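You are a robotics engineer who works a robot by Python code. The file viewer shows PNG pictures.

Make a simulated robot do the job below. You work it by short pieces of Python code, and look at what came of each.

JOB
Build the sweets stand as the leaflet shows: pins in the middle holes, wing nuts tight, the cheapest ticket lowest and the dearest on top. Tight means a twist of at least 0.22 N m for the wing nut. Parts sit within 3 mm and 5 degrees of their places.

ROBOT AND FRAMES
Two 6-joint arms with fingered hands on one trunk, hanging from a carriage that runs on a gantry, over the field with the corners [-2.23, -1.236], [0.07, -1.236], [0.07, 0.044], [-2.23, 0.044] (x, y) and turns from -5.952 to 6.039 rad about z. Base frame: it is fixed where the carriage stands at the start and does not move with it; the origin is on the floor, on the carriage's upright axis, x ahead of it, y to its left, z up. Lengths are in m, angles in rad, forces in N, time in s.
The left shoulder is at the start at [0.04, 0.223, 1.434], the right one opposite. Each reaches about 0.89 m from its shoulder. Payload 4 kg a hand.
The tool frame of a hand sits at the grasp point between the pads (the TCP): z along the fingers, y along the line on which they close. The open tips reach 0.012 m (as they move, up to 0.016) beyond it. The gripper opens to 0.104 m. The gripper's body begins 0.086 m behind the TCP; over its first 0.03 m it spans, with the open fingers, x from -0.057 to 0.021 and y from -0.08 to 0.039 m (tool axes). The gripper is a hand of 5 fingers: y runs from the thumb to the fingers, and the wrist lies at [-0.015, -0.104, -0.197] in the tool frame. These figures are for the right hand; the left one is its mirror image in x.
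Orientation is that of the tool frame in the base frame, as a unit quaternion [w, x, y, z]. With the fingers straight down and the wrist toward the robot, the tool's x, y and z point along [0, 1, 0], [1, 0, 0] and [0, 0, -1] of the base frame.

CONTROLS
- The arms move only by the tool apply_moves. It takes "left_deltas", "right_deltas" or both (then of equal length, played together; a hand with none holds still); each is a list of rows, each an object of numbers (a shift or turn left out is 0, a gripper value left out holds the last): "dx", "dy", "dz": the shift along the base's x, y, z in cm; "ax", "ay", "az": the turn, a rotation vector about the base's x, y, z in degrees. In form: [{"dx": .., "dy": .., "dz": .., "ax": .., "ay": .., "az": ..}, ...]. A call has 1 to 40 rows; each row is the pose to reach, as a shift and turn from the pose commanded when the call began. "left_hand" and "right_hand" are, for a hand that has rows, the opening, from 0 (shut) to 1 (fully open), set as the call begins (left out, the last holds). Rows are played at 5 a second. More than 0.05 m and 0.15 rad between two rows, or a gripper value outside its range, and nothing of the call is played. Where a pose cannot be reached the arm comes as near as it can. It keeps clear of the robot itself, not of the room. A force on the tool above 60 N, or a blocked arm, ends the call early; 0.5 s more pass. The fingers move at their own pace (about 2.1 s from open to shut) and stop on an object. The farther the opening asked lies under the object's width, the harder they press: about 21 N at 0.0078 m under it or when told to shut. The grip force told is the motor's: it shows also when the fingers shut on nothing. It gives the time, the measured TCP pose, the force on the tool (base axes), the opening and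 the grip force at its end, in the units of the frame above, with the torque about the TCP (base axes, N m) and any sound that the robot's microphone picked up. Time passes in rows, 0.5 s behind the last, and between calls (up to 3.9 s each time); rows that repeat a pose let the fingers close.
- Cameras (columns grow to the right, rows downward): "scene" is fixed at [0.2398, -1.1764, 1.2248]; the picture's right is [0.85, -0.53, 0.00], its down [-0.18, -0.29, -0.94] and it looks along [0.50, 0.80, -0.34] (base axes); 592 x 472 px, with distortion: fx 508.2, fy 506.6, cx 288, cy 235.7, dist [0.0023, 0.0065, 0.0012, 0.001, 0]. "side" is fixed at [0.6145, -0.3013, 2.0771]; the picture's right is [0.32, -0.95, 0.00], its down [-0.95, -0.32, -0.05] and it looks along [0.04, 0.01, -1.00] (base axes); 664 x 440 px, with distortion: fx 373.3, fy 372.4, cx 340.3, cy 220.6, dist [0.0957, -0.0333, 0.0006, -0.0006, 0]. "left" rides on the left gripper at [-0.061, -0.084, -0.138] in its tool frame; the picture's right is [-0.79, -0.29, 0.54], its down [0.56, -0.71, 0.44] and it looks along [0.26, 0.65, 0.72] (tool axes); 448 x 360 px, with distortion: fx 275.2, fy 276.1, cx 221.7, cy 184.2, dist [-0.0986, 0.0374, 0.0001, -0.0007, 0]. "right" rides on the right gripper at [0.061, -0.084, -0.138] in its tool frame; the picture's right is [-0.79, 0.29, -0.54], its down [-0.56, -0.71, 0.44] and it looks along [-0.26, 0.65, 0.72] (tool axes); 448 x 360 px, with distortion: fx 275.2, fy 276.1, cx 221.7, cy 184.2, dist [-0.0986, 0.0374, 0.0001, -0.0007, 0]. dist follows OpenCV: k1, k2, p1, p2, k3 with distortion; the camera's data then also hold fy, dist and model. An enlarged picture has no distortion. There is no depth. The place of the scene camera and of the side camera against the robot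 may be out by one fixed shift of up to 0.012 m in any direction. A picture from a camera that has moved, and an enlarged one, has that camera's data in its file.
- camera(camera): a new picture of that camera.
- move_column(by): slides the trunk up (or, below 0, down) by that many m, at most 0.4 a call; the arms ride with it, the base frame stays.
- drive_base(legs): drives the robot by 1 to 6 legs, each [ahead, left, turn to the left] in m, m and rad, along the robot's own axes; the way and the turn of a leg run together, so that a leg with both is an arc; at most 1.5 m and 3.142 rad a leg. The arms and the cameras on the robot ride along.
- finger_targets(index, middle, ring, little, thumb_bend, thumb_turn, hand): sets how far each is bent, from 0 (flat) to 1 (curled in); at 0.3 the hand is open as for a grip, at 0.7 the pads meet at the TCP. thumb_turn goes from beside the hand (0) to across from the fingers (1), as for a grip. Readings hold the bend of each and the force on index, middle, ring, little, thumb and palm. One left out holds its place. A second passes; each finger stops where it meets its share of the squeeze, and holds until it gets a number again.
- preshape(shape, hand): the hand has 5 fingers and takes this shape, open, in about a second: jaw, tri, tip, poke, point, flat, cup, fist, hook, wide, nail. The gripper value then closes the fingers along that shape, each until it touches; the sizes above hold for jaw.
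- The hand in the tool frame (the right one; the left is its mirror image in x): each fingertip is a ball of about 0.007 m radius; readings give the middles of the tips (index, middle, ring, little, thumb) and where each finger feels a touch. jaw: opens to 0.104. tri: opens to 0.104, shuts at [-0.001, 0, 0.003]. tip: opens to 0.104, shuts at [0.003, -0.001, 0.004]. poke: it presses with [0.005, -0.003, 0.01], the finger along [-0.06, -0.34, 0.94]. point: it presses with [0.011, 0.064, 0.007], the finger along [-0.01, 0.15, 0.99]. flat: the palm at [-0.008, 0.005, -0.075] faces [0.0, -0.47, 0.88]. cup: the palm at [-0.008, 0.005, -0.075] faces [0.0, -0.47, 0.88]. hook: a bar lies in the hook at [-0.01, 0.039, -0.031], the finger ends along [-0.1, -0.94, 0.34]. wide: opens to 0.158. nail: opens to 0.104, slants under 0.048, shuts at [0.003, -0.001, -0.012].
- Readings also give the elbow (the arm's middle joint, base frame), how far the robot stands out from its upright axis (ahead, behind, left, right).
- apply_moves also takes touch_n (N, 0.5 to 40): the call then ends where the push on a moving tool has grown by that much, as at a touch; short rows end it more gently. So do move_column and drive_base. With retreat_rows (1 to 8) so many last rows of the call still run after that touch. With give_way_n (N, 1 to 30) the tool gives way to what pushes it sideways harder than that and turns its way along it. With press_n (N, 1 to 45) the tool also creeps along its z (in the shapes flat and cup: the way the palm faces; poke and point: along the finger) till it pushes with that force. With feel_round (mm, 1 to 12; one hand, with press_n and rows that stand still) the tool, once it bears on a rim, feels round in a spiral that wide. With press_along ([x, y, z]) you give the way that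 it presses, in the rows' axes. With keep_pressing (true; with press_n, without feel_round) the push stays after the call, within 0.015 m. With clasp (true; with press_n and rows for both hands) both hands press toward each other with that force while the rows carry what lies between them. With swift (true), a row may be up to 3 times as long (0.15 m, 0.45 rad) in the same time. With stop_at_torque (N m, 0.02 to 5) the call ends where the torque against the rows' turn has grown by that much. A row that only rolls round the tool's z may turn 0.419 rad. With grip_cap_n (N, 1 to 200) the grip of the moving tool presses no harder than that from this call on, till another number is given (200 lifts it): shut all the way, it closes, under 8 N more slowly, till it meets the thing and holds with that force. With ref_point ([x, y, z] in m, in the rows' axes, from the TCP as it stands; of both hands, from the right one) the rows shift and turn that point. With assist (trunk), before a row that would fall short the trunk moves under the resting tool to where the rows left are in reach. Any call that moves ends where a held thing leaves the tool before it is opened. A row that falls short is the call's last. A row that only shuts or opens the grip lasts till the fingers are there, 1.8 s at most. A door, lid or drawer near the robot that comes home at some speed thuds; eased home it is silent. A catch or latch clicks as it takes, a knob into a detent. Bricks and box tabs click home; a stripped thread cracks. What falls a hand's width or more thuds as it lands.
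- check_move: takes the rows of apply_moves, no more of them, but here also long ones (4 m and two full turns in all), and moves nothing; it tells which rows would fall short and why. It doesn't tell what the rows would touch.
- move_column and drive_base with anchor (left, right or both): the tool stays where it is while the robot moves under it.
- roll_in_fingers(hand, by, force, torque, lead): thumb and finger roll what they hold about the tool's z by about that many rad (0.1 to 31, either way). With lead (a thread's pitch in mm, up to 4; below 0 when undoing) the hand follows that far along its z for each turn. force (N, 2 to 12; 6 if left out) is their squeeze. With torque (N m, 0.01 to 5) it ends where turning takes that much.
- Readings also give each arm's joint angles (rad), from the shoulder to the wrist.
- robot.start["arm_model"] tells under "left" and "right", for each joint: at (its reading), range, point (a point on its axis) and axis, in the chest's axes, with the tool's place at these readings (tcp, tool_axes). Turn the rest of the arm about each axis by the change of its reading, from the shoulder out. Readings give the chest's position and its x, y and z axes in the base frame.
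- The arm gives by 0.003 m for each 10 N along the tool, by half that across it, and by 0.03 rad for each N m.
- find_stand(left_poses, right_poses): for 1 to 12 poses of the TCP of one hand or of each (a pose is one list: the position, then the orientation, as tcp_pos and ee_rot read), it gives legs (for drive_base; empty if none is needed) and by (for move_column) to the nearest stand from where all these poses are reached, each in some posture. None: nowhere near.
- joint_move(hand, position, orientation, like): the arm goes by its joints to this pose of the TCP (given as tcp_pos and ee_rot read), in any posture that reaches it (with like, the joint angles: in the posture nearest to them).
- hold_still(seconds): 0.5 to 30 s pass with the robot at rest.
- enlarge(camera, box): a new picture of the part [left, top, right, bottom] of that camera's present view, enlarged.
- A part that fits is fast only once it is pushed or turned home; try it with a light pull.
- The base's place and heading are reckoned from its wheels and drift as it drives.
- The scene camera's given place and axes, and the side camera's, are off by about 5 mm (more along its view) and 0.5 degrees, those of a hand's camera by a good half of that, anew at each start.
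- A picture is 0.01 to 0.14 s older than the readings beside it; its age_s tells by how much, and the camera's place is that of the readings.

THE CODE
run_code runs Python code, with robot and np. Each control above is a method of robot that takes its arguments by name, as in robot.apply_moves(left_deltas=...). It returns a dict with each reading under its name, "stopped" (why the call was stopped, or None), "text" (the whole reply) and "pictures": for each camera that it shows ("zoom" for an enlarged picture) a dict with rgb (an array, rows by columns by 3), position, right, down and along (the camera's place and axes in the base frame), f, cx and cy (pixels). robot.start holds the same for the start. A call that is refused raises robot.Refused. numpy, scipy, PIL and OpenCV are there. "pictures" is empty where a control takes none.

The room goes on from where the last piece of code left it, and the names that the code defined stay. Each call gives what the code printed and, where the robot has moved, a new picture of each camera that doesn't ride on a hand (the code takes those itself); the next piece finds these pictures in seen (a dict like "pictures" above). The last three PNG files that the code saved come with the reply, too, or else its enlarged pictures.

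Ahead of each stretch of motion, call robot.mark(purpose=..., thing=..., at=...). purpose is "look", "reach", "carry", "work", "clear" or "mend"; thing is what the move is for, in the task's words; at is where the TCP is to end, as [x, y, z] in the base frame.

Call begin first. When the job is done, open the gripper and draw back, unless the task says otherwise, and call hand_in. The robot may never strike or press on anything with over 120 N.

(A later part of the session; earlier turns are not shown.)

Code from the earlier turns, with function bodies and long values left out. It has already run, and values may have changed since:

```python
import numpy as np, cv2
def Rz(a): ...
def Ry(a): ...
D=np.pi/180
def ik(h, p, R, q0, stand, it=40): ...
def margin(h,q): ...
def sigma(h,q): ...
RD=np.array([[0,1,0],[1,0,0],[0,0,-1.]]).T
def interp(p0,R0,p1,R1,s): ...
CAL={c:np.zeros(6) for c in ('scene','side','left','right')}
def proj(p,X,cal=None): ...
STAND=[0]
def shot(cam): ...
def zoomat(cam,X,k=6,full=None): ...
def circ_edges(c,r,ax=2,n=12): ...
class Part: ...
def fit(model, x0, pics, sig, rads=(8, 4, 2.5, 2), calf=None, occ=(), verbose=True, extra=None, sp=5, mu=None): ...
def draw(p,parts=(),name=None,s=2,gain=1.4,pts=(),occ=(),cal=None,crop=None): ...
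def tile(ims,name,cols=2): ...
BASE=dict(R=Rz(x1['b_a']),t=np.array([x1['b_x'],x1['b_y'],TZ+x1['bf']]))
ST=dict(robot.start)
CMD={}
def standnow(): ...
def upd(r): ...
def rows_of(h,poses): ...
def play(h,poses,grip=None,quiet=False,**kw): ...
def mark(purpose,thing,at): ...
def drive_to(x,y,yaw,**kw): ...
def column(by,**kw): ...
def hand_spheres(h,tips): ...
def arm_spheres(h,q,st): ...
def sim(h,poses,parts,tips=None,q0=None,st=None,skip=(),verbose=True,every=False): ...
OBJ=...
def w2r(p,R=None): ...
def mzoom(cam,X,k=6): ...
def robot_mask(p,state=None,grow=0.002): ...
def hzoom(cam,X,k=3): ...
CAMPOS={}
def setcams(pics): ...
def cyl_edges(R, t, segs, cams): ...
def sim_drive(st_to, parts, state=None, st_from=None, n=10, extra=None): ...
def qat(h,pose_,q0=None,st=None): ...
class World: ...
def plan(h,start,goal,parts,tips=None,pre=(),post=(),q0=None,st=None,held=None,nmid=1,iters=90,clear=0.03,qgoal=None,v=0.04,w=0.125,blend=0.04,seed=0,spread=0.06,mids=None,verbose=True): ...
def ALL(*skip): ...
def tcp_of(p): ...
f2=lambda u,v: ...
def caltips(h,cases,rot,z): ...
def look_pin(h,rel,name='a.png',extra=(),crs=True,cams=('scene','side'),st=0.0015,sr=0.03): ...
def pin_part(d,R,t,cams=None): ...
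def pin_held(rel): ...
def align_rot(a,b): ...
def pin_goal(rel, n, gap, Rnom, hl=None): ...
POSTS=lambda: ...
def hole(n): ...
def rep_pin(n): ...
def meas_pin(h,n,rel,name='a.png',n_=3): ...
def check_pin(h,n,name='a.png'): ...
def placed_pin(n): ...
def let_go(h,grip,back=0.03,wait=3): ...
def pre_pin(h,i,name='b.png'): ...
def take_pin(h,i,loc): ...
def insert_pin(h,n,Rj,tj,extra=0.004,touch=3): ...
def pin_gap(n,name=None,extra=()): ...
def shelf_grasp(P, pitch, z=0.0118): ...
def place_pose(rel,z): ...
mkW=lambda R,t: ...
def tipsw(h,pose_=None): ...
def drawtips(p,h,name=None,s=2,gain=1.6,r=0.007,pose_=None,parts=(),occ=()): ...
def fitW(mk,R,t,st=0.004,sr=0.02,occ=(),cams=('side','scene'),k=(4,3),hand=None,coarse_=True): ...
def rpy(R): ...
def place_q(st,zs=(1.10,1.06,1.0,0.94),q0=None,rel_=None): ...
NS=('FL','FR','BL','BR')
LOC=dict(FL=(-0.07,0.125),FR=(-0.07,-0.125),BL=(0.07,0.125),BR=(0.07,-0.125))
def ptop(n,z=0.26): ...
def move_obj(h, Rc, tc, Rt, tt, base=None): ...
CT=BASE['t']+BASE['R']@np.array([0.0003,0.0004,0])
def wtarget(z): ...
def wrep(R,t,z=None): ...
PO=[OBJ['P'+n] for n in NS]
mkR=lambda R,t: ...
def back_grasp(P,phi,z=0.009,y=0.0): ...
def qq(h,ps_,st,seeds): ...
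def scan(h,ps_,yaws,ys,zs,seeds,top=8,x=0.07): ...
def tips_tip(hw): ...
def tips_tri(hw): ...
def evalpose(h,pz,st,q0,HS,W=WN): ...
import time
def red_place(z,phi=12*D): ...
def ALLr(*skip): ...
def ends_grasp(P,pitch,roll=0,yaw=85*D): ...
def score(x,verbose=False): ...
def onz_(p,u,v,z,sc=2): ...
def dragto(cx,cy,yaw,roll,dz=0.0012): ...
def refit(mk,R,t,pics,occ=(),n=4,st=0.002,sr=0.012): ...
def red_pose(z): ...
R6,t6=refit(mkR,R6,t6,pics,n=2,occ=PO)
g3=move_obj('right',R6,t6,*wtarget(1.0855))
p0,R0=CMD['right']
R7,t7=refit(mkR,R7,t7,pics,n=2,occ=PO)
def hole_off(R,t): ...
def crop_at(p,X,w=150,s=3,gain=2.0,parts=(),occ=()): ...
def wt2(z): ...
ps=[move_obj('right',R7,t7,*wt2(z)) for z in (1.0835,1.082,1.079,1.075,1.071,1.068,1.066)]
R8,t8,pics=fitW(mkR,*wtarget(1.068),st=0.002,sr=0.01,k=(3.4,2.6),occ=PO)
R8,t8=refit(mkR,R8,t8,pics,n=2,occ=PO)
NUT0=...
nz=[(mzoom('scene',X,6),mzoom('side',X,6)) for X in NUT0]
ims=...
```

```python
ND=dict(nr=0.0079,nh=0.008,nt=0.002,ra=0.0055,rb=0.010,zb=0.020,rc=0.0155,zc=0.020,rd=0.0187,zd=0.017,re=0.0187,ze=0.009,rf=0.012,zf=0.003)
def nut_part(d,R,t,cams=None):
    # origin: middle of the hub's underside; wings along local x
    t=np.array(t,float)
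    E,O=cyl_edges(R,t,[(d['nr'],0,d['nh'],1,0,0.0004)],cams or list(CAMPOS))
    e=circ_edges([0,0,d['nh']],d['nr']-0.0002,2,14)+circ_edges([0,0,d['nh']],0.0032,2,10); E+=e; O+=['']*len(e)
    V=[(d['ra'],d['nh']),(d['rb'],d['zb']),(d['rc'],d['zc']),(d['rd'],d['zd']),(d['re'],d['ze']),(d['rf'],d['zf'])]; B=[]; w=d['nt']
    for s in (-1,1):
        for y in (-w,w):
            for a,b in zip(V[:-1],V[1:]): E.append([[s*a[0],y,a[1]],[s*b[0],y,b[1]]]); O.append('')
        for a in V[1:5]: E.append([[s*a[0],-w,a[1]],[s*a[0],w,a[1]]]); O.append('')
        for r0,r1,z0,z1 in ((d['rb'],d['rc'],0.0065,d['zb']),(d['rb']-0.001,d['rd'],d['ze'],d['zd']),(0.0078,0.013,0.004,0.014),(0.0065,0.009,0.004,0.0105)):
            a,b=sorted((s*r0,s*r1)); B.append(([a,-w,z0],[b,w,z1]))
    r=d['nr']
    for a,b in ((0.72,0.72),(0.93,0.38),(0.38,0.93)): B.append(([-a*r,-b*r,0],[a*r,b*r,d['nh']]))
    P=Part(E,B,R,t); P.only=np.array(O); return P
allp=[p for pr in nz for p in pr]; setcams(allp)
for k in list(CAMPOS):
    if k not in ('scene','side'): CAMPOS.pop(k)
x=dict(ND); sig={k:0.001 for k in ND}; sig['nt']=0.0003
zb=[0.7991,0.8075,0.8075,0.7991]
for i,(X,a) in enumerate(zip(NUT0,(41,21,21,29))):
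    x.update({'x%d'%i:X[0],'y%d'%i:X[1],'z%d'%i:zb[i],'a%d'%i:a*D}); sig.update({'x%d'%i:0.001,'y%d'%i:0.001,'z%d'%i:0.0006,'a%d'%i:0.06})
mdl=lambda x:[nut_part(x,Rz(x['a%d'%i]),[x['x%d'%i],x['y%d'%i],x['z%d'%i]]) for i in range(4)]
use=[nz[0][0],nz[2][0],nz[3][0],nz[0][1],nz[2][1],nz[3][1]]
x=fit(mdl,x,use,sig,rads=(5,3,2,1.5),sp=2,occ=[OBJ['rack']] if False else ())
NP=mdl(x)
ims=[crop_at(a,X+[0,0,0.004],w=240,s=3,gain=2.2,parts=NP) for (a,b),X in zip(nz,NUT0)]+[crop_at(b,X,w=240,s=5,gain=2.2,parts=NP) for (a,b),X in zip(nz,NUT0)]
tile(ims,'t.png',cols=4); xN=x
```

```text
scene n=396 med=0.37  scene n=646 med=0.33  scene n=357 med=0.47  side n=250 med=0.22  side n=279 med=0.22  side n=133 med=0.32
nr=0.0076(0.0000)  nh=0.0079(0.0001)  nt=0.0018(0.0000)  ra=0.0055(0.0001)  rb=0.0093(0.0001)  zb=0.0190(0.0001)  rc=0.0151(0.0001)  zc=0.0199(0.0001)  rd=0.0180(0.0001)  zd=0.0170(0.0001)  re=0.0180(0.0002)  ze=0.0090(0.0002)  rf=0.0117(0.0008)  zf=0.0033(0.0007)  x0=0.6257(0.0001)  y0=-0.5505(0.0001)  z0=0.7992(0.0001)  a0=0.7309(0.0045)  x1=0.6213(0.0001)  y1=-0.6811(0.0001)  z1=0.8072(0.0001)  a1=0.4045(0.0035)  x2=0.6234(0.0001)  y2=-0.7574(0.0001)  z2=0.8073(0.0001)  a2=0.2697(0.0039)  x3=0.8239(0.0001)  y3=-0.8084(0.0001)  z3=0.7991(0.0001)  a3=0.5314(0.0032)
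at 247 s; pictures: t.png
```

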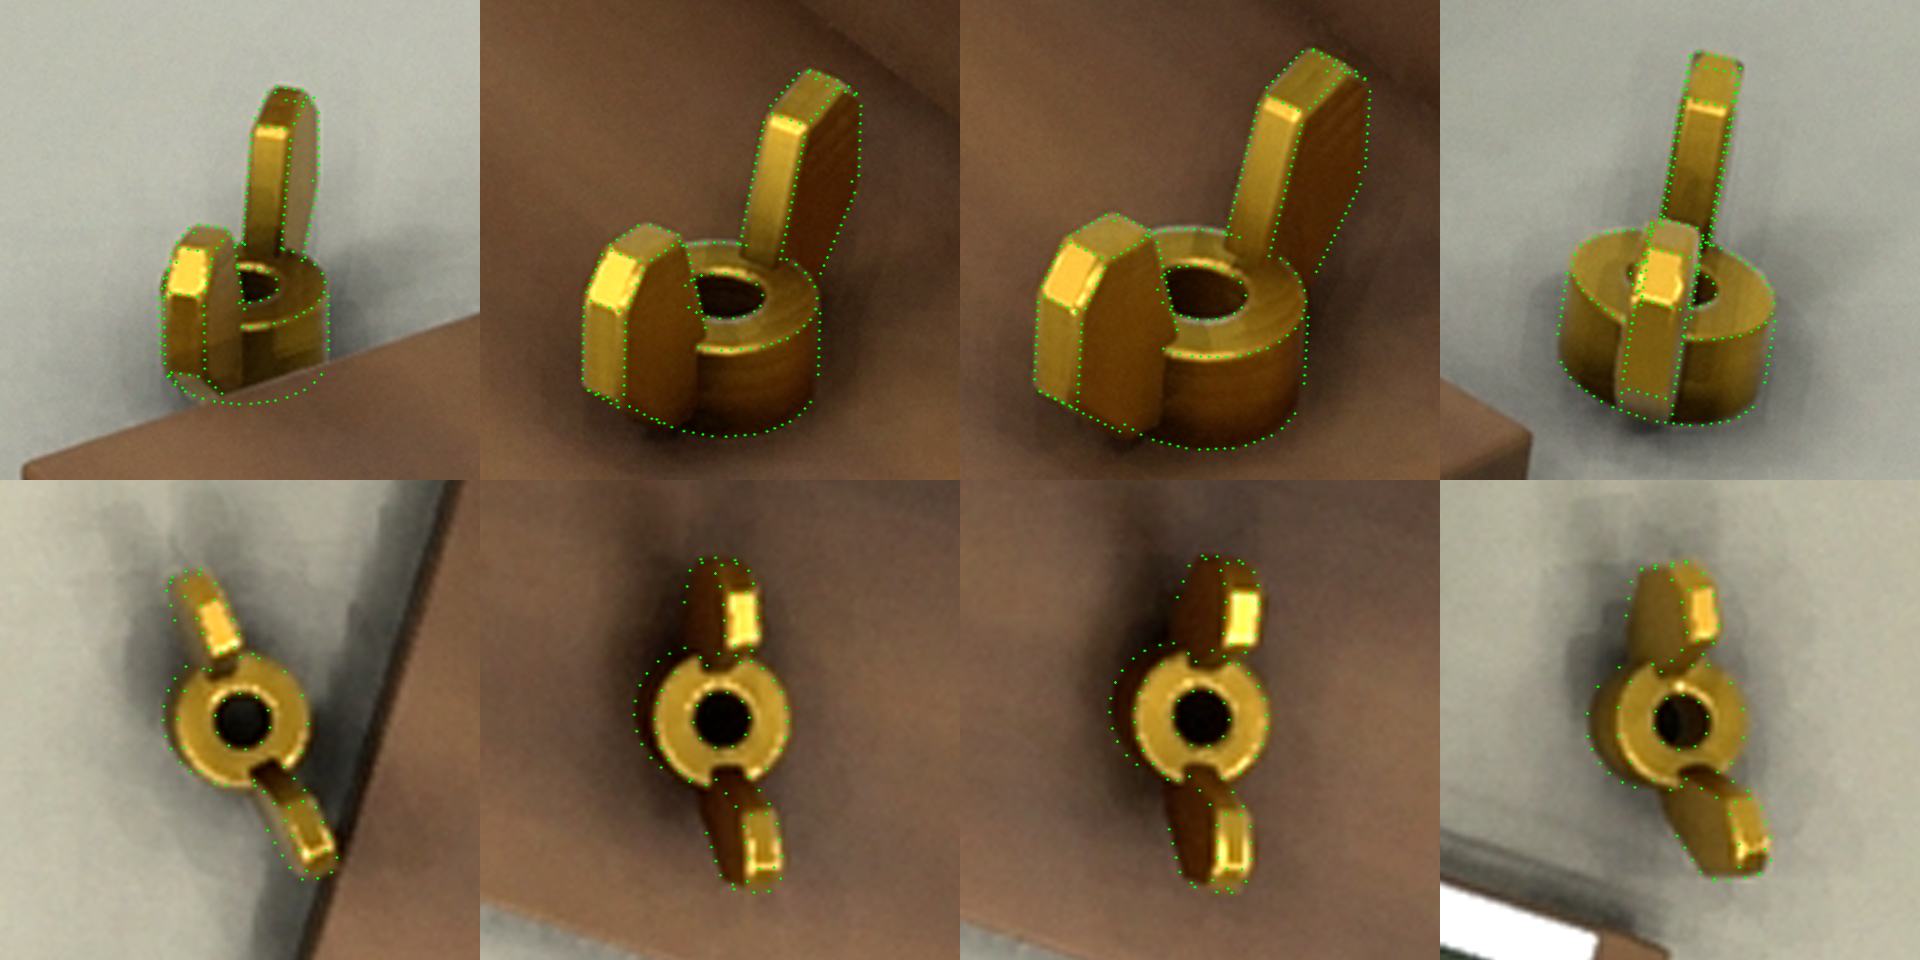

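```python
ND={k:xN[k] for k in ND}
mkN=lambda R,t: nut_part(ND,R,t)
NUT=[(Rz(xN['a%d'%i]),np.array([xN['x%d'%i],xN['y%d'%i],xN['z%d'%i]])) for i in range(4)]
for i in range(4): OBJ['nut%d'%i]=mkN(*NUT[i])
OBJ['red']=mkR(BASE['R'],np.array([CT[0],CT[1],1.0672]))
PIN=np.array([0.003,-0.001,0.0035])
def wing_grasp(Rn,tn,off=72*D,pitch=0,r=0.012,z=0.0135):
    R=Rn@Rz(off)@Ry(-pitch)@RD; return tn+Rn@np.array([r,0,z])-R@PIN,R
def stud(n,z=1.079): p=ptop(n); return np.array([p[0],p[1],z])
def stud_pose(n,psi,z=1.079): return wing_grasp(Rz(psi-72*D),stud(n,z))
HSn=hand_spheres('right',tips_tip(0.014)); WA=World(ALL('nut0','nut1','nut2','nut3'))
def qual_at(pz,st,q0,HS=HSn,W=WA,h='right'):
    q,e=ik(h,*pz,q0,st,25)
    if e>1e-3: return -1,q
    S=HS[HS[:,4]<3].copy(); S[:,:3]=S[:,:3]@pz[1].T+pz[0]; d=W.dist(np.vstack([S,arm_spheres(h,q,st)]))[0]
    return min(sigma(h,q),margin(h,q)/4,d*3),q
def yaw_range(n,st,thr=0.04,step=15):
    v,q0=qual_at(stud_pose(n,15*D),st,np.array([0.8,0.4,1.3,0.3,-1.5,0.2]))
    if v<thr: return None
    out=[]
    for sg in (1,-1):
        q=q0; a=15
        while abs(a)<200:
            v,q2=qual_at(stud_pose(n,(a+sg*step)*D),st,q)
            if v<thr: break
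            a+=sg*step; q=q2
        out.append(a)
    return out
def report(st):
    pk=[round(qual_at(wing_grasp(*NUT[i]),st,np.array([0.4,0.6,1.4,1.2,-1.3,-1.0]))[0],3) for i in range(4)]
    return pk,[yaw_range(n,st) for n in NS]
t0=time.time()
for st in [standnow()]+[(x,y,yaw,z) for x,y,yaw in ((0.07,-0.3,0.3),(0.07,-0.4,0.5),(0.07,-0.45,0.7),(0.0,-0.4,0.5),(0.0,-0.3,0.3),(0.07,-0.2,0.1),(0.07,-0.55,0.9)) for z in (1.25,1.36)]:
    print(np.round(st,2),*report(st))
print(time.time()-t0)
```

```text
[-0.04 -0.25  0.83  1.36] [-1, -1, -1, -1] [[105, 15], None, [75, -60], [45, -60]]
[ 0.07 -0.3   0.3   1.25] [np.float64(0.023), np.float64(0.063), np.float64(0.045), -1] [None, None, None, [75, -45]]
[ 0.07 -0.3   0.3   1.36] [np.float64(0.056), np.float64(0.036), -1, -1] [None, [45, -15], None, [75, -75]]
[ 0.07 -0.4   0.5   1.25] [np.float64(0.08), np.float64(0.044), np.float64(0.025), -1] [None, None, None, [75, -30]]
[ 0.07 -0.4   0.5   1.36] [np.float64(0.085), np.float64(0.07), np.float64(0.056), -1] [None, [60, -15], None, [90, -60]]
[ 0.07 -0.45  0.7   1.25] [np.float64(0.061), -1, -1, -1] [None, None, [60, -15], None]
[ 0.07 -0.45  0.7   1.36] [np.float64(0.087), np.float64(0.059), np.float64(0.048), -1] [None, None, [60, -15], [105, -30]]
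[ 0.   -0.4   0.5   1.25] [np.float64(0.052), np.float64(0.061), np.float64(0.047), -1] [None, None, None, [45, -45]]
[ 0.   -0.4   0.5   1.36] [np.float64(0.038), np.float64(0.04), -1, -1] [None, [75, -30], None, [45, -45]]
[ 0.   -0.3   0.3   1.25] [np.float64(0.031), np.float64(0.02), -1, -1] [None, None, None, [30, -45]]
[ 0.   -0.3   0.3   1.36] [-1, -1, -1, -1] [None, [75, -45], None, [30, -45]]
[ 0.07 -0.2   0.1   1.25] [np.float64(0.007), -1, -1, -1] [None, None, None, [45, -75]]
[ 0.07 -0.2   0.1   1.36] [-1, -1, -1, -1] [None, [45, -30], None, [45, -75]]
[ 0.07 -0.55  0.9   1.25] [np.float64(0.041), -1, -1, -1] [None, None, [45, 15], None]
[ 0.07 -0.55  0.9   1.36] [np.float64(0.087), np.float64(0.031), -1, -1] [None, None, None, [105, -30]]
2.3475699424743652
at 247 s; pictures: none, as the robot has not moved
```

```python
t0=time.time(); TAB={}
for x_ in (0.07,-0.03):
  for y_ in (-0.7,-0.6,-0.5,-0.4,-0.3,-0.2):
    for yaw in (0.2,0.45,0.7,0.95,1.2):
      for z_ in (1.3,1.38,1.46,1.54):
        st=(x_,y_,yaw,z_); TAB[st]=report(st)
print(time.time()-t0)
for j,n in enumerate(NS):
    print('==',n)
    for i in range(4):
        L=[(min(v[0][i],0.06)*1000+ (v[1][j][0]-v[1][j][1])/5,st,v) for st,v in TAB.items() if v[1][j] and v[0][i]>0.04]
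        L.sort(key=lambda a:-a[0]); print('  nut',i,[(l[1],float(l[2][0][i]),l[2][1][j]) for l in L[:3]])
    L=[(v[1][j][0]-v[1][j][1],st,v[1][j]) for st,v in TAB.items() if v[1][j]]; L.sort(key=lambda a:-a[0]); print('  best',L[:4])
for i in range(4):
    L=sorted([(float(v[0][i]),st) for st,v in TAB.items()],reverse=True); print(i,L[:4])
```

```text
37.63600778579712
== FL
  nut 0 [((0.07, -0.5, 0.95, 1.46), 0.07, [135, -45]), ((0.07, -0.6, 1.2, 1.46), 0.064, [120, -45]), ((0.07, -0.5, 1.2, 1.46), 0.063, [135, -15])]
  nut 1 [((0.07, -0.5, 0.95, 1.46), 0.061, [135, -45]), ((0.07, -0.6, 1.2, 1.46), 0.049, [120, -45]), ((-0.03, -0.5, 0.95, 1.38), 0.048, [105, -45])]
  nut 2 [((0.07, -0.5, 0.95, 1.46), 0.052, [135, -45]), ((0.07, -0.6, 0.95, 1.46), 0.054, [90, 15]), ((-0.03, -0.6, 0.95, 1.38), 0.054, [60, 15])]
  nut 3 []
  best [(180, (0.07, -0.5, 0.95, 1.46), [135, -45]), (180, (0.07, -0.5, 1.2, 1.54), [150, -30]), (180, (0.07, -0.4, 0.95, 1.54), [135, -45]), (180, (0.07, -0.2, 0.95, 1.54), [150, -30])]
== FR
  nut 0 [((0.07, -0.7, 0.95, 1.46), 0.065, [135, -30]), ((0.07, -0.7, 1.2, 1.46), 0.07, [135, -15]), ((0.07, -0.5, 0.7, 1.46), 0.064, [105, -45])]
  nut 1 [((0.07, -0.7, 0.95, 1.46), 0.073, [135, -30]), ((0.07, -0.5, 0.7, 1.46), 0.067, [105, -45]), ((0.07, -0.5, 0.95, 1.46), 0.061, [135, -15])]
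  nut 2 [((-0.03, -0.7, 0.95, 1.38), 0.064, [105, -45]), ((0.07, -0.7, 0.95, 1.46), 0.056, [135, -30]), ((-0.03, -0.6, 0.7, 1.38), 0.059, [105, -45])]
  nut 3 []
  best [(195, (0.07, -0.2, 0.2, 1.54), [105, -90]), (180, (0.07, -0.7, 0.95, 1.54), [120, -60]), (180, (0.07, -0.7, 1.2, 1.54), [150, -30]), (180, (0.07, -0.6, 0.95, 1.54), [135, -45])]
== BL
  nut 0 [((0.07, -0.4, 0.95, 1.46), 0.059, [105, -60]), ((0.07, -0.3, 0.7, 1.38), 0.061, [105, -45]), ((0.07, -0.5, 1.2, 1.46), 0.063, [90, -45])]
  nut 1 [((0.07, -0.4, 0.7, 1.38), 0.058, [75, -30]), ((0.07, -0.5, 0.95, 1.46), 0.061, [75, -15]), ((0.07, -0.4, 0.7, 1.46), 0.044, [75, -15])]
  nut 2 [((0.07, -0.5, 0.95, 1.46), 0.052, [75, -15]), ((0.07, -0.4, 0.7, 1.38), 0.048, [75, -30])]
  nut 3 []
  best [(180, (0.07, -0.3, 0.95, 1.54), [105, -75]), (180, (0.07, -0.2, 0.7, 1.54), [105, -75]), (165, (0.07, -0.4, 0.95, 1.46), [105, -60]), (165, (0.07, -0.4, 1.2, 1.54), [105, -60])]
== BR
  nut 0 [((0.07, -0.4, 0.45, 1.38), 0.077, [90, -75]), ((0.07, -0.6, 0.95, 1.46), 0.074, [90, -60]), ((0.07, -0.5, 0.7, 1.46), 0.064, [90, -60])]
  nut 1 [((0.07, -0.4, 0.45, 1.38), 0.069, [90, -75]), ((0.07, -0.6, 0.95, 1.46), 0.061, [90, -60]), ((0.07, -0.5, 0.7, 1.46), 0.067, [90, -60])]
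  nut 2 [((0.07, -0.5, 0.7, 1.38), 0.062, [90, -45]), ((0.07, -0.4, 0.45, 1.38), 0.053, [90, -75]), ((0.07, -0.5, 0.7, 1.46), 0.055, [90, -60])]
  nut 3 []
  best [(180, (0.07, -0.6, 1.2, 1.54), [105, -75]), (180, (0.07, -0.3, 0.7, 1.54), [90, -90]), (165, (0.07, -0.5, 0.95, 1.54), [90, -75]), (165, (0.07, -0.4, 0.45, 1.38), [90, -75])]
0 [(0.104, (0.07, -0.7, 0.95, 1.3)), (0.102, (0.07, -0.6, 0.7, 1.3)), (0.097, (0.07, -0.7, 0.95, 1.38)), (0.097, (0.07, -0.7, 0.7, 1.3))]
1 [(0.11, (0.07, -0.6, 0.45, 1.3)), (0.107, (0.07, -0.7, 0.7, 1.38)), (0.103, (0.07, -0.7, 0.45, 1.38)), (0.102, (0.07, -0.6, 0.45, 1.38))]
2 [(0.118, (0.07, -0.7, 0.45, 1.3)), (0.109, (0.07, -0.7, 0.45, 1.38)), (0.097, (0.07, -0.6, 0.45, 1.3)), (0.096, (0.07, -0.6, 0.45, 1.38))]
3 [(0.001, (0.07, -0.7, 1.2, 1.3)), (-1.0, (0.07, -0.2, 1.2, 1.54)), (-1.0, (0.07, -0.2, 1.2, 1.46)), (-1.0, (0.07, -0.2, 1.2, 1.38))]
at 247 s; pictures: none, as the robot has not moved
```

```python
for st in [(0.07,-0.5,0.95,1.46),(0.07,-0.48,0.9,1.46),(0.07,-0.47,0.85,1.45),(0.07,-0.5,0.9,1.48),(0.07,-0.46,0.9,1.46),(0.07,-0.45,0.8,1.45),(0.07,-0.48,0.85,1.43),(0.07,-0.5,0.85,1.46)]:
    pk,yr=report(st); print(st,[float(a) for a in pk],yr)
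for off,seed in ((72,[0.4,0.6,1.0,1.2,-1.3,-1.0]),(-108,[0.6,0.5,1.0,-1.0,-1.3,1.8]),(-8.7,[0.6,0.5,1.0,0,-1.0,0.3])):
    res=[]
    for y_ in (-1.0,-0.9,-0.8,-0.7,-0.6,-0.5):
        for yaw in (0.2,0.45,0.7,0.95,1.2):
            for z_ in (1.15,1.25,1.35,1.46):
                st=(0.07,y_,yaw,z_); v,q=qual_at(wing_grasp(*NUT[3],off=off*D),st,np.array(seed)); res.append((round(float(v),3),st,q.round(2).tolist()))
    res.sort(reverse=True); print(off); [print('   ',r_) for r_ in res[:5]]
```

```text
(0.07, -0.5, 0.95, 1.46) [0.07, 0.061, 0.052, -1.0] [[135, -45], [135, -15], [75, -15], [105, -45]]
(0.07, -0.48, 0.9, 1.46) [0.069, 0.06, 0.047, -1.0] [[135, 15], [135, -15], [75, -15], [105, -45]]
(0.07, -0.47, 0.85, 1.45) [0.071, 0.062, 0.049, -1.0] [None, [120, -15], [75, -15], [105, -45]]
(0.07, -0.5, 0.9, 1.48) [0.062, 0.057, 0.044, -1.0] [[120, 15], [135, -15], [60, 0], [105, -60]]
(0.07, -0.46, 0.9, 1.46) [0.067, 0.058, 0.04, -1.0] [[135, 0], [135, -15], [75, -15], [105, -45]]
(0.07, -0.45, 0.8, 1.45) [0.069, 0.06, 0.043, -1.0] [None, [120, -15], [75, -15], [105, -45]]
(0.07, -0.48, 0.85, 1.43) [0.077, 0.065, 0.057, -1.0] [None, [120, 0], [60, -15], [105, -45]]
(0.07, -0.5, 0.85, 1.46) [0.07, 0.063, 0.054, -1.0] [None, [120, -15], [45, 15], [105, -60]]
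72
    (0.056, (0.07, -0.9, 0.95, 1.15), [0.63, 0.84, 1.11, 1.27, -1.58, -1.1])
    (0.046, (0.07, -0.8, 0.95, 1.15), [0.34, 1.11, 1.18, 1.62, -1.47, -1.17])
    (0.046, (0.07, -1.0, 1.2, 1.15), [0.33, 1.11, 1.18, 1.55, -1.33, -0.96])
    (0.044, (0.07, -1.0, 0.95, 1.15), [0.91, 0.6, 0.84, 0.97, -1.58, -1.16])
    (0.043, (0.07, -0.8, 0.7, 1.15), [0.91, 0.6, 0.85, 1.02, -1.72, -1.35])
-108
    (0.046, (0.07, -0.5, 0.95, 1.35), [-0.07, 0.89, 0.9, 0.38, -1.29, 1.98])
    (0.046, (0.07, -0.5, 0.7, 1.25), [0.34, 0.73, 1.04, 0.04, -1.6, 1.72])
    (0.046, (0.07, -0.5, 0.45, 1.25), [0.79, 0.38, 0.6, -0.39, -1.41, 1.59])
    (0.046, (0.07, -0.5, 0.45, 1.15), [0.8, 0.42, 0.9, -0.35, -1.69, 1.45])
    (0.046, (0.07, -0.6, 1.2, 1.35), [-0.56, 1.07, 1.16, 0.77, -1.27, 2.37])
-8.7
    (0.112, (0.07, -0.7, 0.45, 1.15), [0.63, 0.35, 1.38, 0.32, -1.37, -0.0])
    (0.112, (0.07, -0.8, 0.7, 1.25), [0.37, 0.46, 1.36, 0.28, -1.13, 0.25])
    (0.112, (0.07, -0.8, 0.45, 1.15), [0.73, 0.13, 1.25, 0.09, -1.34, 0.02])
    (0.112, (0.07, -0.9, 0.7, 1.15), [0.63, 0.27, 1.37, 0.08, -1.38, 0.24])
    (0.111, (0.07, -0.9, 0.7, 1.25), [0.56, 0.24, 1.16, 0.06, -1.1, 0.25])
at 247 s; pictures: none, as the robot has not moved
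```

```python
for st in [(0.07,-0.46,1.0,1.46),(0.07,-0.48,1.0,1.46),(0.07,-0.46,0.95,1.45),(0.07,-0.48,0.97,1.45),(0.07,-0.5,1.03,1.45),(0.07,-0.44,0.95,1.46),(0.07,-0.47,0.95,1.44)]:
    pk,yr=report(st); print(st,[float(a) for a in pk],yr)
for y_ in (-0.55,-0.6,-0.65,-0.7):
    for yaw in (0.7,0.95,1.1):
        st=(0.07,y_,yaw,1.46); 
        o=[round(float(qual_at(wing_grasp(*NUT[3],off=off*D),st[:3]+(z_,),np.array(seed))[0]),3) for off,seed in ((-108,[0.3,0.7,1.0,0,-1.3,1.8]),(72,[0.4,0.6,1.0,1.2,-1.3,-1.0])) for z_ in (1.2,1.3,1.4)]
        print(st,o,yaw_range('BR',st),yaw_range('FR',st))
```

```text
(0.07, -0.46, 1.0, 1.46) [0.065, 0.057, 0.034, -1.0] [[135, -30], None, [90, -30], [120, -30]]
(0.07, -0.48, 1.0, 1.46) [0.067, 0.06, 0.044, -1.0] [[135, -30], [15, 0], [75, -30], [120, -30]]
(0.07, -0.46, 0.95, 1.45) [0.068, 0.06, 0.043, -1.0] [[135, -30], [15, 0], [90, -30], [120, -30]]
(0.07, -0.48, 0.97, 1.45) [0.07, 0.063, 0.05, -1.0] [[135, -30], [15, 0], [75, -15], [120, -30]]
(0.07, -0.5, 1.03, 1.45) [0.069, 0.065, 0.054, -1.0] [[135, -30], [15, 0], [75, -15], [120, -30]]
(0.07, -0.44, 0.95, 1.46) [0.064, 0.053, 0.024, -1.0] [[120, -30], None, [90, -30], [120, -30]]
(0.07, -0.47, 0.95, 1.44) [0.071, 0.063, 0.05, -1.0] [[135, -30], [15, 0], [75, -30], [120, -30]]
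(0.07, -0.55, 0.7, 1.46) [0.046, 0.046, -1.0, -1.0, -1.0, -1.0] [75, -45] [105, -15]
(0.07, -0.55, 0.95, 1.46) [-1.0, 0.046, 0.031, -1.0, -1.0, -1.0] [105, -45] [135, -15]
(0.07, -0.55, 1.1, 1.46) [-1.0, 0.025, 0.04, -1.0, -1.0, -1.0] [120, -30] [30, 0]
(0.07, -0.6, 0.7, 1.46) [0.046, 0.046, -1.0, -1.0, -1.0, -1.0] [60, -30] [120, 15]
(0.07, -0.6, 0.95, 1.46) [0.027, 0.046, 0.035, 0.018, -1.0, -1.0] [90, -60] [120, -15]
(0.07, -0.6, 1.1, 1.46) [-1.0, 0.038, 0.045, 0.013, -1.0, -1.0] [105, -45] [135, 0]
(0.07, -0.65, 0.7, 1.46) [0.044, 0.046, -1.0, 0.009, -1.0, -1.0] [45, 0] None
(0.07, -0.65, 0.95, 1.46) [0.027, 0.046, 0.032, 0.027, -1.0, -1.0] [75, -45] [120, -30]
(0.07, -0.65, 1.1, 1.46) [-1.0, 0.046, 0.046, 0.014, -1.0, -1.0] [90, -60] [135, -15]
(0.07, -0.7, 0.7, 1.46) [0.045, 0.046, -1.0, 0.025, -1.0, -1.0] None None
(0.07, -0.7, 0.95, 1.46) [0.009, 0.046, 0.02, 0.034, -1.0, -1.0] [75, -15] [135, -30]
(0.07, -0.7, 1.1, 1.46) [0.0, 0.046, 0.044, 0.012, 0.007, -1.0] [90, -30] [135, -15]
at 247 s; pictures: none, as the robot has not moved
```

```python
N2=(0.068,-0.60,1.0,1.46); print(report(N2))
p0,R0=CMD['right']
mark('clear','red top',p0+[0,0,0.1])
r=play('right',[(p0+[0,0,-0.0003],R0)]*2+[(p0+[0,0,0.003],R0)],grip=0.47)
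sim_drive(standnow()[:3]+(1.46,),ALLr('red'))
r=column(1.46-standnow()[3])
R9,t9,pics=fitW(mkR,*wtarget(1.0672),st=0.002,sr=0.01,k=(3.4,2.6),occ=PO); R9,t9=refit(mkR,R9,t9,pics,n=2,occ=PO)
wrep(R9,t9); hole_off(R9,t9); OBJ['red']=mkR(R9,t9)
sim_drive(N2,ALLr(),n=20)
for i,p in enumerate(pics): draw(p,[OBJ['red']]+PO,'t%d.png'%i,s=2)
```

```text
([np.float64(0.073), np.float64(0.056), np.float64(0.054), -1], [[105, -15], [135, -15], None, [90, -60]])
t=249.6 right p [ 0.7961 -0.2324  1.0855] err mm [-2.2 -0.6  0.8] deg [0. 0. 0.] F [-0.4, 0.8, -0.3] T [0.02, -0.02, 0.0] w 0.0488 g 0.0 ff [0.1, 0.1, 0.1, 0.0, 0.0, 0.0] q [ 0.75  0.63  1.21  0.28 -1.55  0.4 ] chest z 1.3582 stopped None
    {"right joints allow a turn about the tool's z of": [1.222, -1.047]}
drive left (0.3059, 'goods', 'finger') ends [0.0235 0.2457 1.1149]
drive right (0.089, 'PBR', 'finger') ends [ 0.7957 -0.2305  1.1858]
stand [-0.0397 -0.2551  0.8347  1.4601] None
side n=215 med=0.15  scene n=394 med=0.24
tx=0.0001(0.0001)  ty=0.0000(0.0001)  tz=0.0003(0.0001)  rx=-0.0027(0.0008)  ry=-0.0039(0.0011)  rz=0.0020(0.0013)
shelf off (base frame) mm [ 0.0434 -1.0443] z 1.0684 rpy [-0.01  0.05  0.15]
   FL [ -0.52  -2.16 -12.72]
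   FR [  0.11  -1.27 -12.7 ]
   BL [ -0.39  -1.11 -12.86]
   BR [  0.45  -0.54 -12.85]
drive left (0.3073, 'goods', 'finger') ends [ 0.0484 -0.097   1.1149]
drive right (0.0866, 'red', 'tip') ends [ 0.8886 -0.4404  1.1853]
at 251 s; pictures: scene, side, t0.png, t1.png
```

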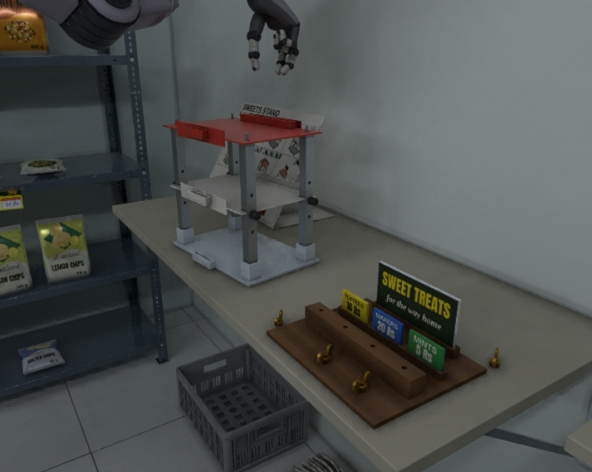

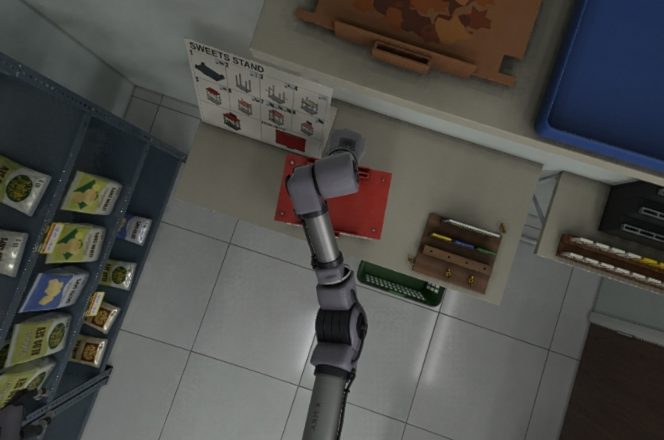

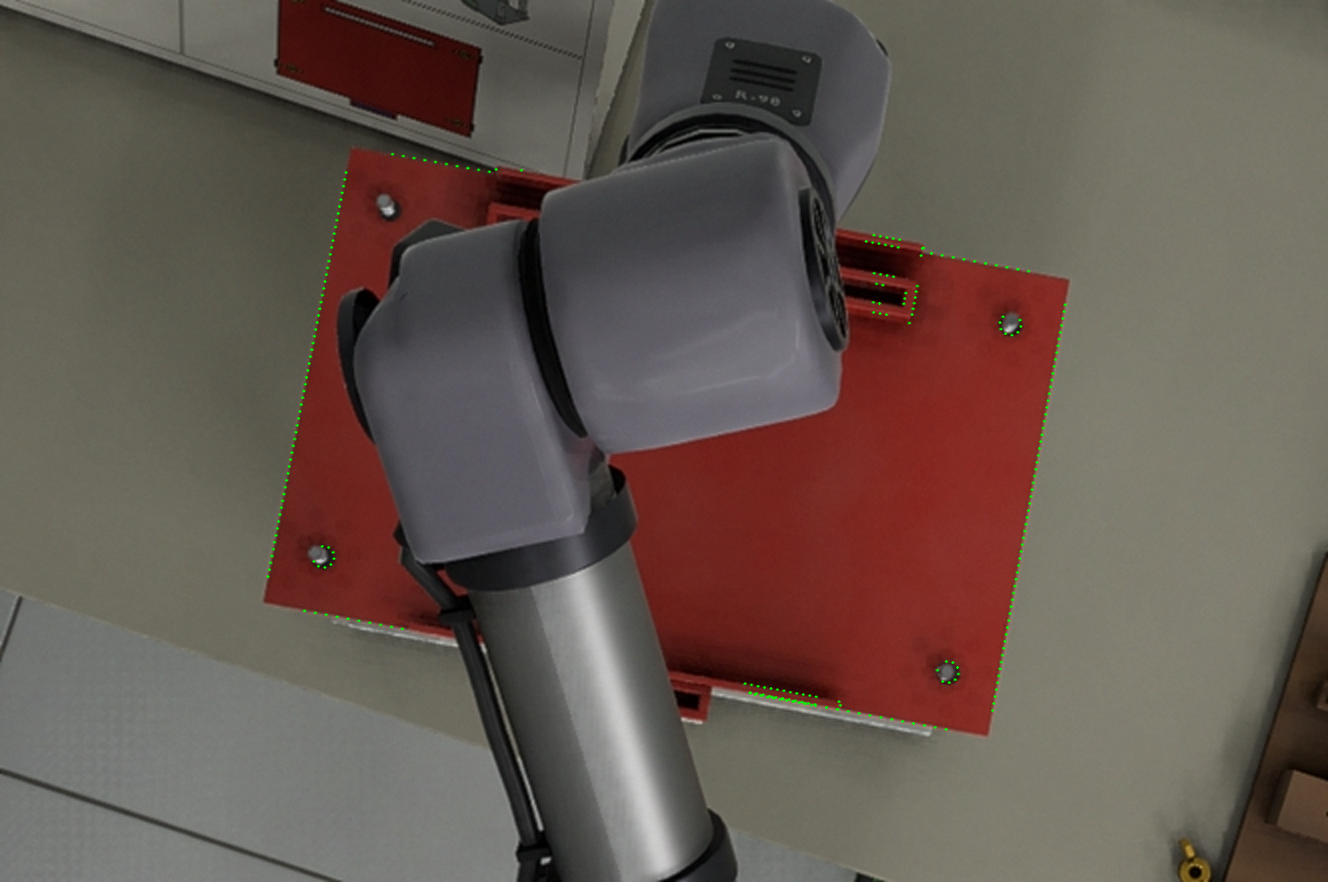

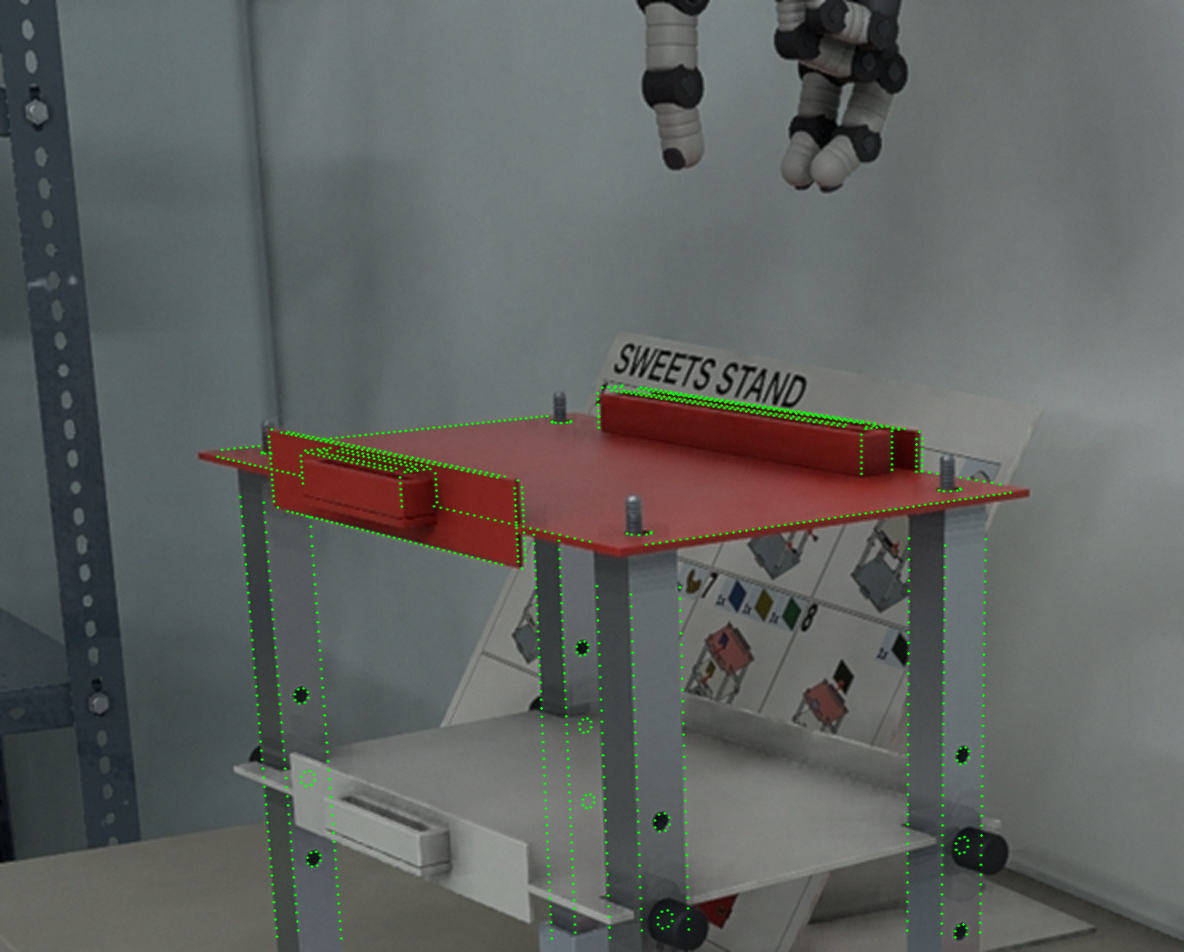

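```python
def stud_part(t,cams=('scene','side')):
    t=np.array(t,float)   # t: middle of the stud's tip
    E,O=cyl_edges(np.eye(3),t,[(0.0028,-0.011,0,0,1,0.0008)],list(cams))
    keep=[i for i,o in enumerate(O) if o!='side']; E=[E[i] for i in keep]; O=[O[i] for i in keep]
    e=circ_edges([0,0,0],0.0023,2,10); E+=e; O+=['side']*len(e)
    P=Part(E,[([-0.002,-0.002,-0.014],[0.002,0.002,0])],None,t); P.only=np.array(O); return P
STUD={}
def meas_stud(n,t0=None,ims=None):
    t0=ptop(n,0.274) if t0 is None else t0
    a=zoomat('scene',t0,6); b=zoomat('side',t0,6); setcams([a,b])
    x=fit(lambda x:[stud_part(t0+[x['x'],x['y'],x['z']])],dict(x=0.,y=0.,z=0.),[a,b],dict(x=0.001,y=0.001,z=0.001),rads=(4,2.5,1.5),sp=1.5,verbose=False,occ=[OBJ['red']])
    t=t0+[x['x'],x['y'],x['z']]
    if ims is not None: ims+= [crop_at(a,t,w=200,s=5,parts=[stud_part(t)],occ=[OBJ['red']]),crop_at(b,t,w=200,s=8,parts=[stud_part(t)])]
    return t
ims=[]
for n in NS:
    STUD[n]=meas_stud(n,ims=ims); print(n,STUD[n],((STUD[n]-ptop(n,0.274))*1000).round(2))
tile(ims,'t.png',cols=4)
```

```text
FL [ 0.6344 -0.1317  1.0804] [-0.19 -0.6  -0.71]
FR [ 0.6674 -0.38    1.0818] [-0.72 -0.34  0.68]
BL [ 0.7735 -0.1129  1.0805] [ 0.19  0.15 -0.63]
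BR [ 0.8063 -0.3618  1.0821] [-0.31 -0.38  0.92]
at 251 s; pictures: t.png
```

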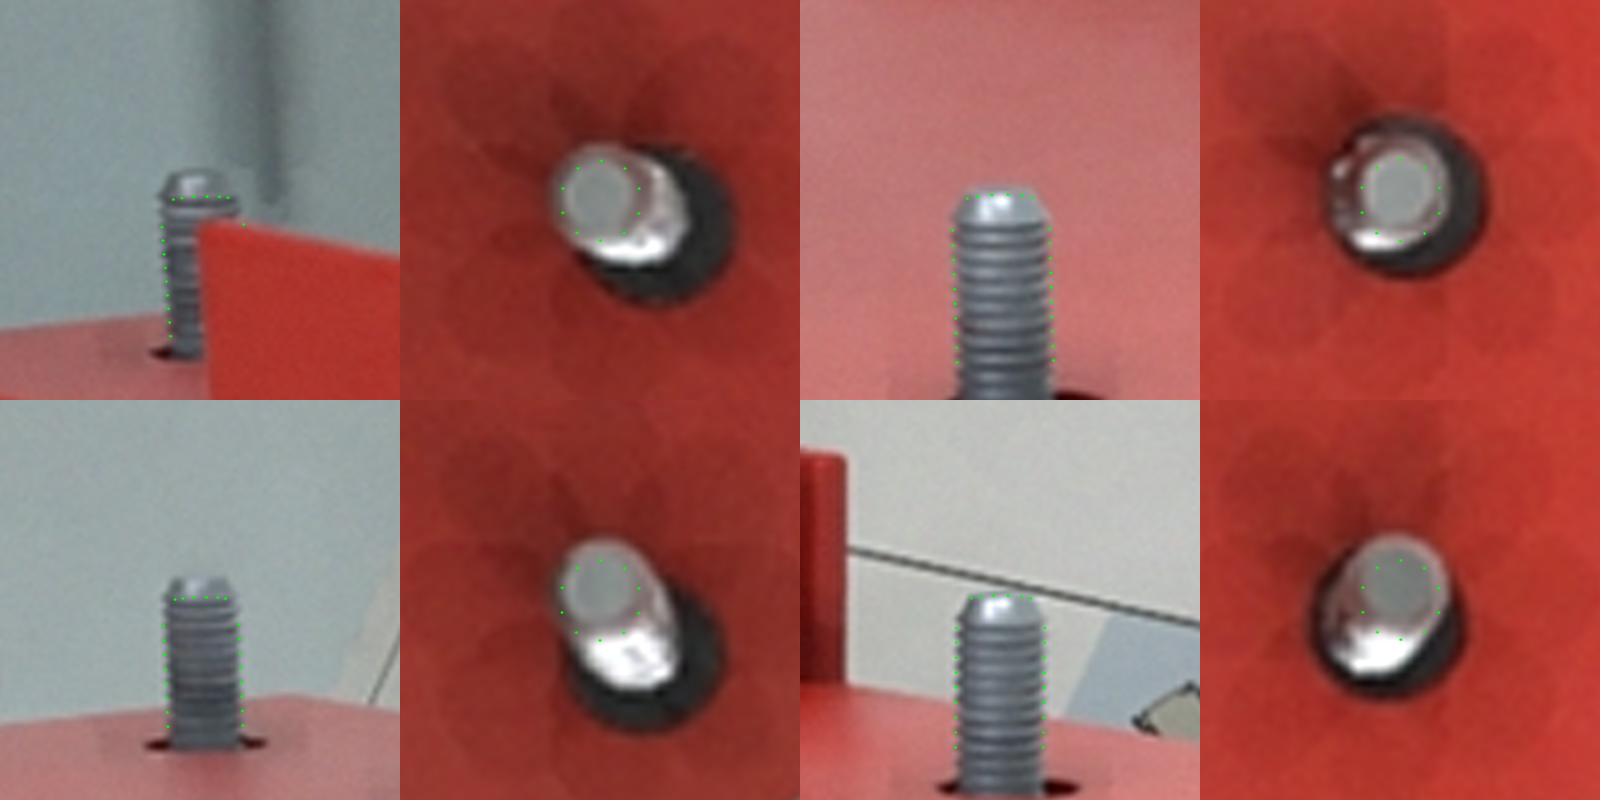

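```python
STUD['FL']=np.array([0.6344,-0.1320,1.0822]); STUD['BL']=np.array([0.7732,-0.1132,1.0822]); STUD['FR'][2]=1.0822; STUD['BR'][2]=1.0822
def stud(n,z=1.079): p=STUD[n]; return np.array([p[0],p[1],z])
G=wing_grasp(*NUT[2]); mark('reach','wing nut',G[0])
r=drive_to(*N2[:3]); CAL['off%d'%STAND[0]]=np.array([0.003,-0.005,0.002])
hp=robot_mask(shot('right')); 
parts=[OBJ['red'],OBJ['white']]+PO+[OBJ['base']]
draw(hp,parts,'h.png',s=2)
G=w2r(*wing_grasp(*NUT[2])); abv=(G[0]+[0,0,0.022],G[1])
qg=qat('right',abv,[0.2,0.8,1.2,1.4,-0.8,-1.0]); print(qg,sigma('right',qg))
ps,qe=plan('right',CMD['right'],abv,ALLr(),tips=tips_tip(0.03),nmid=1,iters=60,w=0.14,post=[(abv[0]+[0,0,0.03],abv[1])])
sim('right',[abv,G],ALLr('nut2'),tips=tips_tip(0.016),q0=qe,every=True)
print(robot.check_move(right_deltas=rows_of('right',ps))['text'][:300])
```

```text
stand [ 0.0655 -0.5936  0.9981  1.4612] [0.0649, -0.5903, 0.999] None
[-0.7046  1.0438  1.3363  2.2829 -0.5359 -1.6765] 0.049475319057781075
plan cost 1.15 rows 19 qual 0.044 dq 0.25 tight 12 (0.038541052731565446, 'rack', 'tip') min 0.0175 q [-0.7   1.04  1.34  2.28 -0.54 -1.68] mid [array([ 0.624, -0.607,  0.872])]
[ 0.6342 -0.7482  0.8463] [-0.7   1.04  1.34  2.28 -0.54 -1.68] 0.0 (0.017, 'rack', 'tip')
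[ 0.6342 -0.7482  0.8243] [-0.61  0.96  1.25  2.17 -0.6  -1.67] 0.0001 (0.0073, 'rack', 'tip')
{'n': 2, 'err': np.float64(0.0001), 'margin': np.float64(0.45), 'sigma': np.float64(0.049), 'dq': np.float64(0.11), 'clear': (1, 0.0073, 'rack', 'tip'), 'q': array([-0.61,  0.96,  1.25,  2.17, -0.6 , -1.67])}
every row is in reach
right fingertips at the last pose, as now bent (base frame): [[0.627, -0.717, 0.843], [0.645, -0.718, 0.843], [0.66, -0.756, 0.902], [0.675, -0.76, 0.909], [0.632, -0.781, 0.844]]
at 254 s; pictures: scene, side, h.png
```

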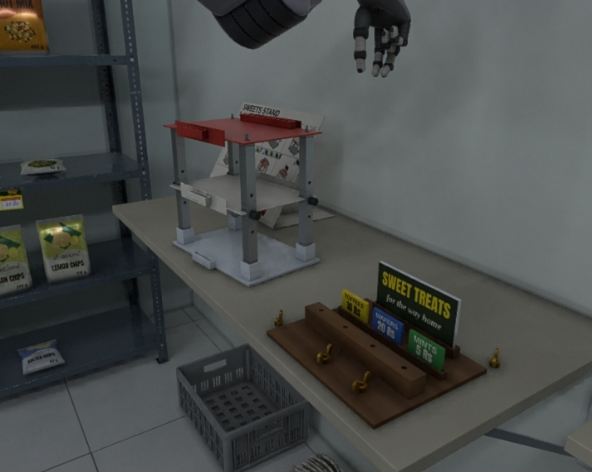

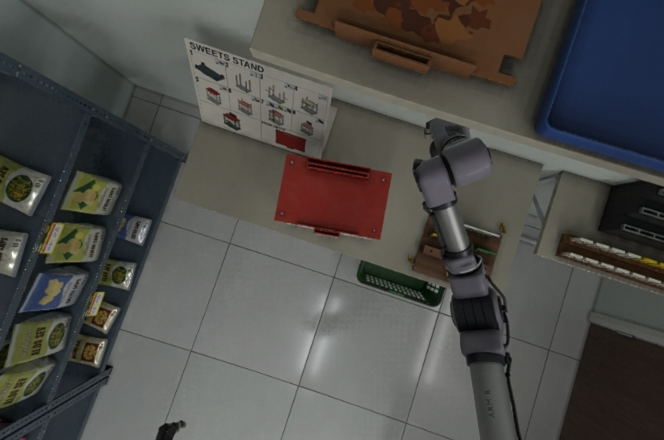

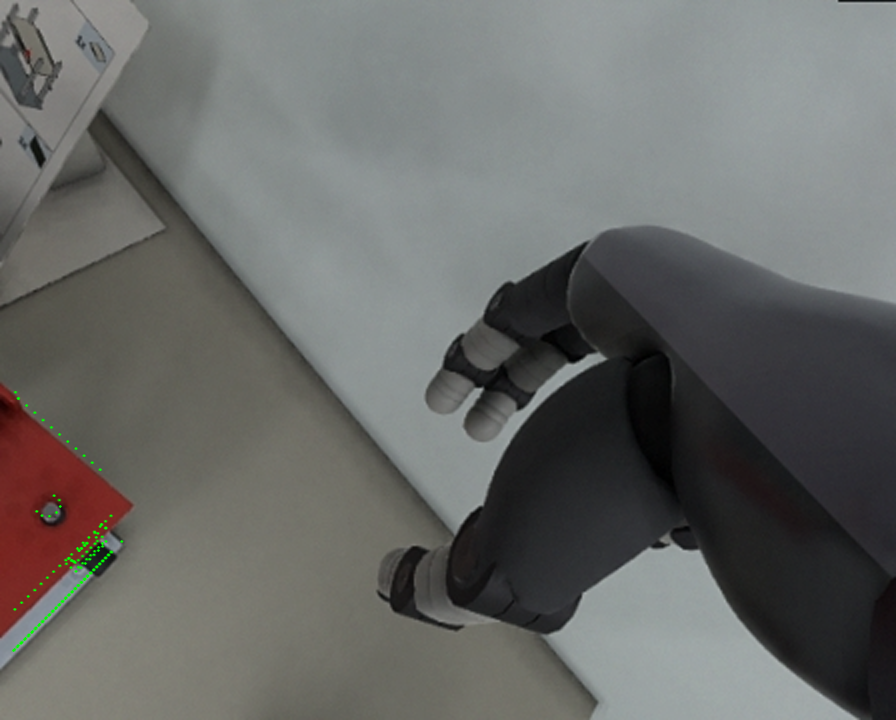

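```python
r=upd(robot.preshape(shape='tip',hand='right'))
r=play('right',ps+[abv],grip=0.18)
hp=robot_mask(shot('right')); z1=hzoom('right',NUT[2][1]+[0,0,0.01],3); setcams([z1])
NPs=[mkN(*NUT[i]) for i in (1,2)]
drawtips(z1,'right','h.png',pose_=tcp_of(z1),parts=NPs,gain=1.8)
T=tipsw('right',tcp_of(z1)); print((T[[0,4]]-NUT[2][1])@NUT[2][0]); print(ST['right_fingertips'])
s=mzoom('scene',NUT[2][1]+[0,0,0.02],6); drawtips(s,'right','s1.png',parts=NPs,pose_=tcp_of(z1))
s=mzoom('side',NUT[2][1]+[0,0,0.02],6); drawtips(s,'right','s2.png',parts=NPs,pose_=tcp_of(z1))
```

```text
t=259.3 right p [ 0.6346 -0.7481  0.8479] err mm [0.4 0.1 1.6] deg [ 0.11 -0.    0.26] F [0.0, 0.3, 0.2] T [0.03, -0.02, 0.03] w 0.0204 g 0.0 ff [0.1, 0.0, 0.1, 0.0, 0.0, 0.0] q [-0.71  1.05  1.34  2.29 -0.54 -1.68] chest z 1.4612 stopped None
    {"right joints allow a turn about the tool's z of": [0.349, -2.094]}
[[ 0.0123  0.0168  0.0333]
 [ 0.0093 -0.0159  0.0347]]
[[0.0066, 0.0155, 0.0044], [-0.0096, -0.0031, -0.0465], [-0.0264, -0.0076, -0.0548], [-0.0417, -0.0095, -0.062], [-0.0005, -0.0165, 0.0029]]
at 259 s; pictures: scene, side, h.png, s1.png, s2.png
```

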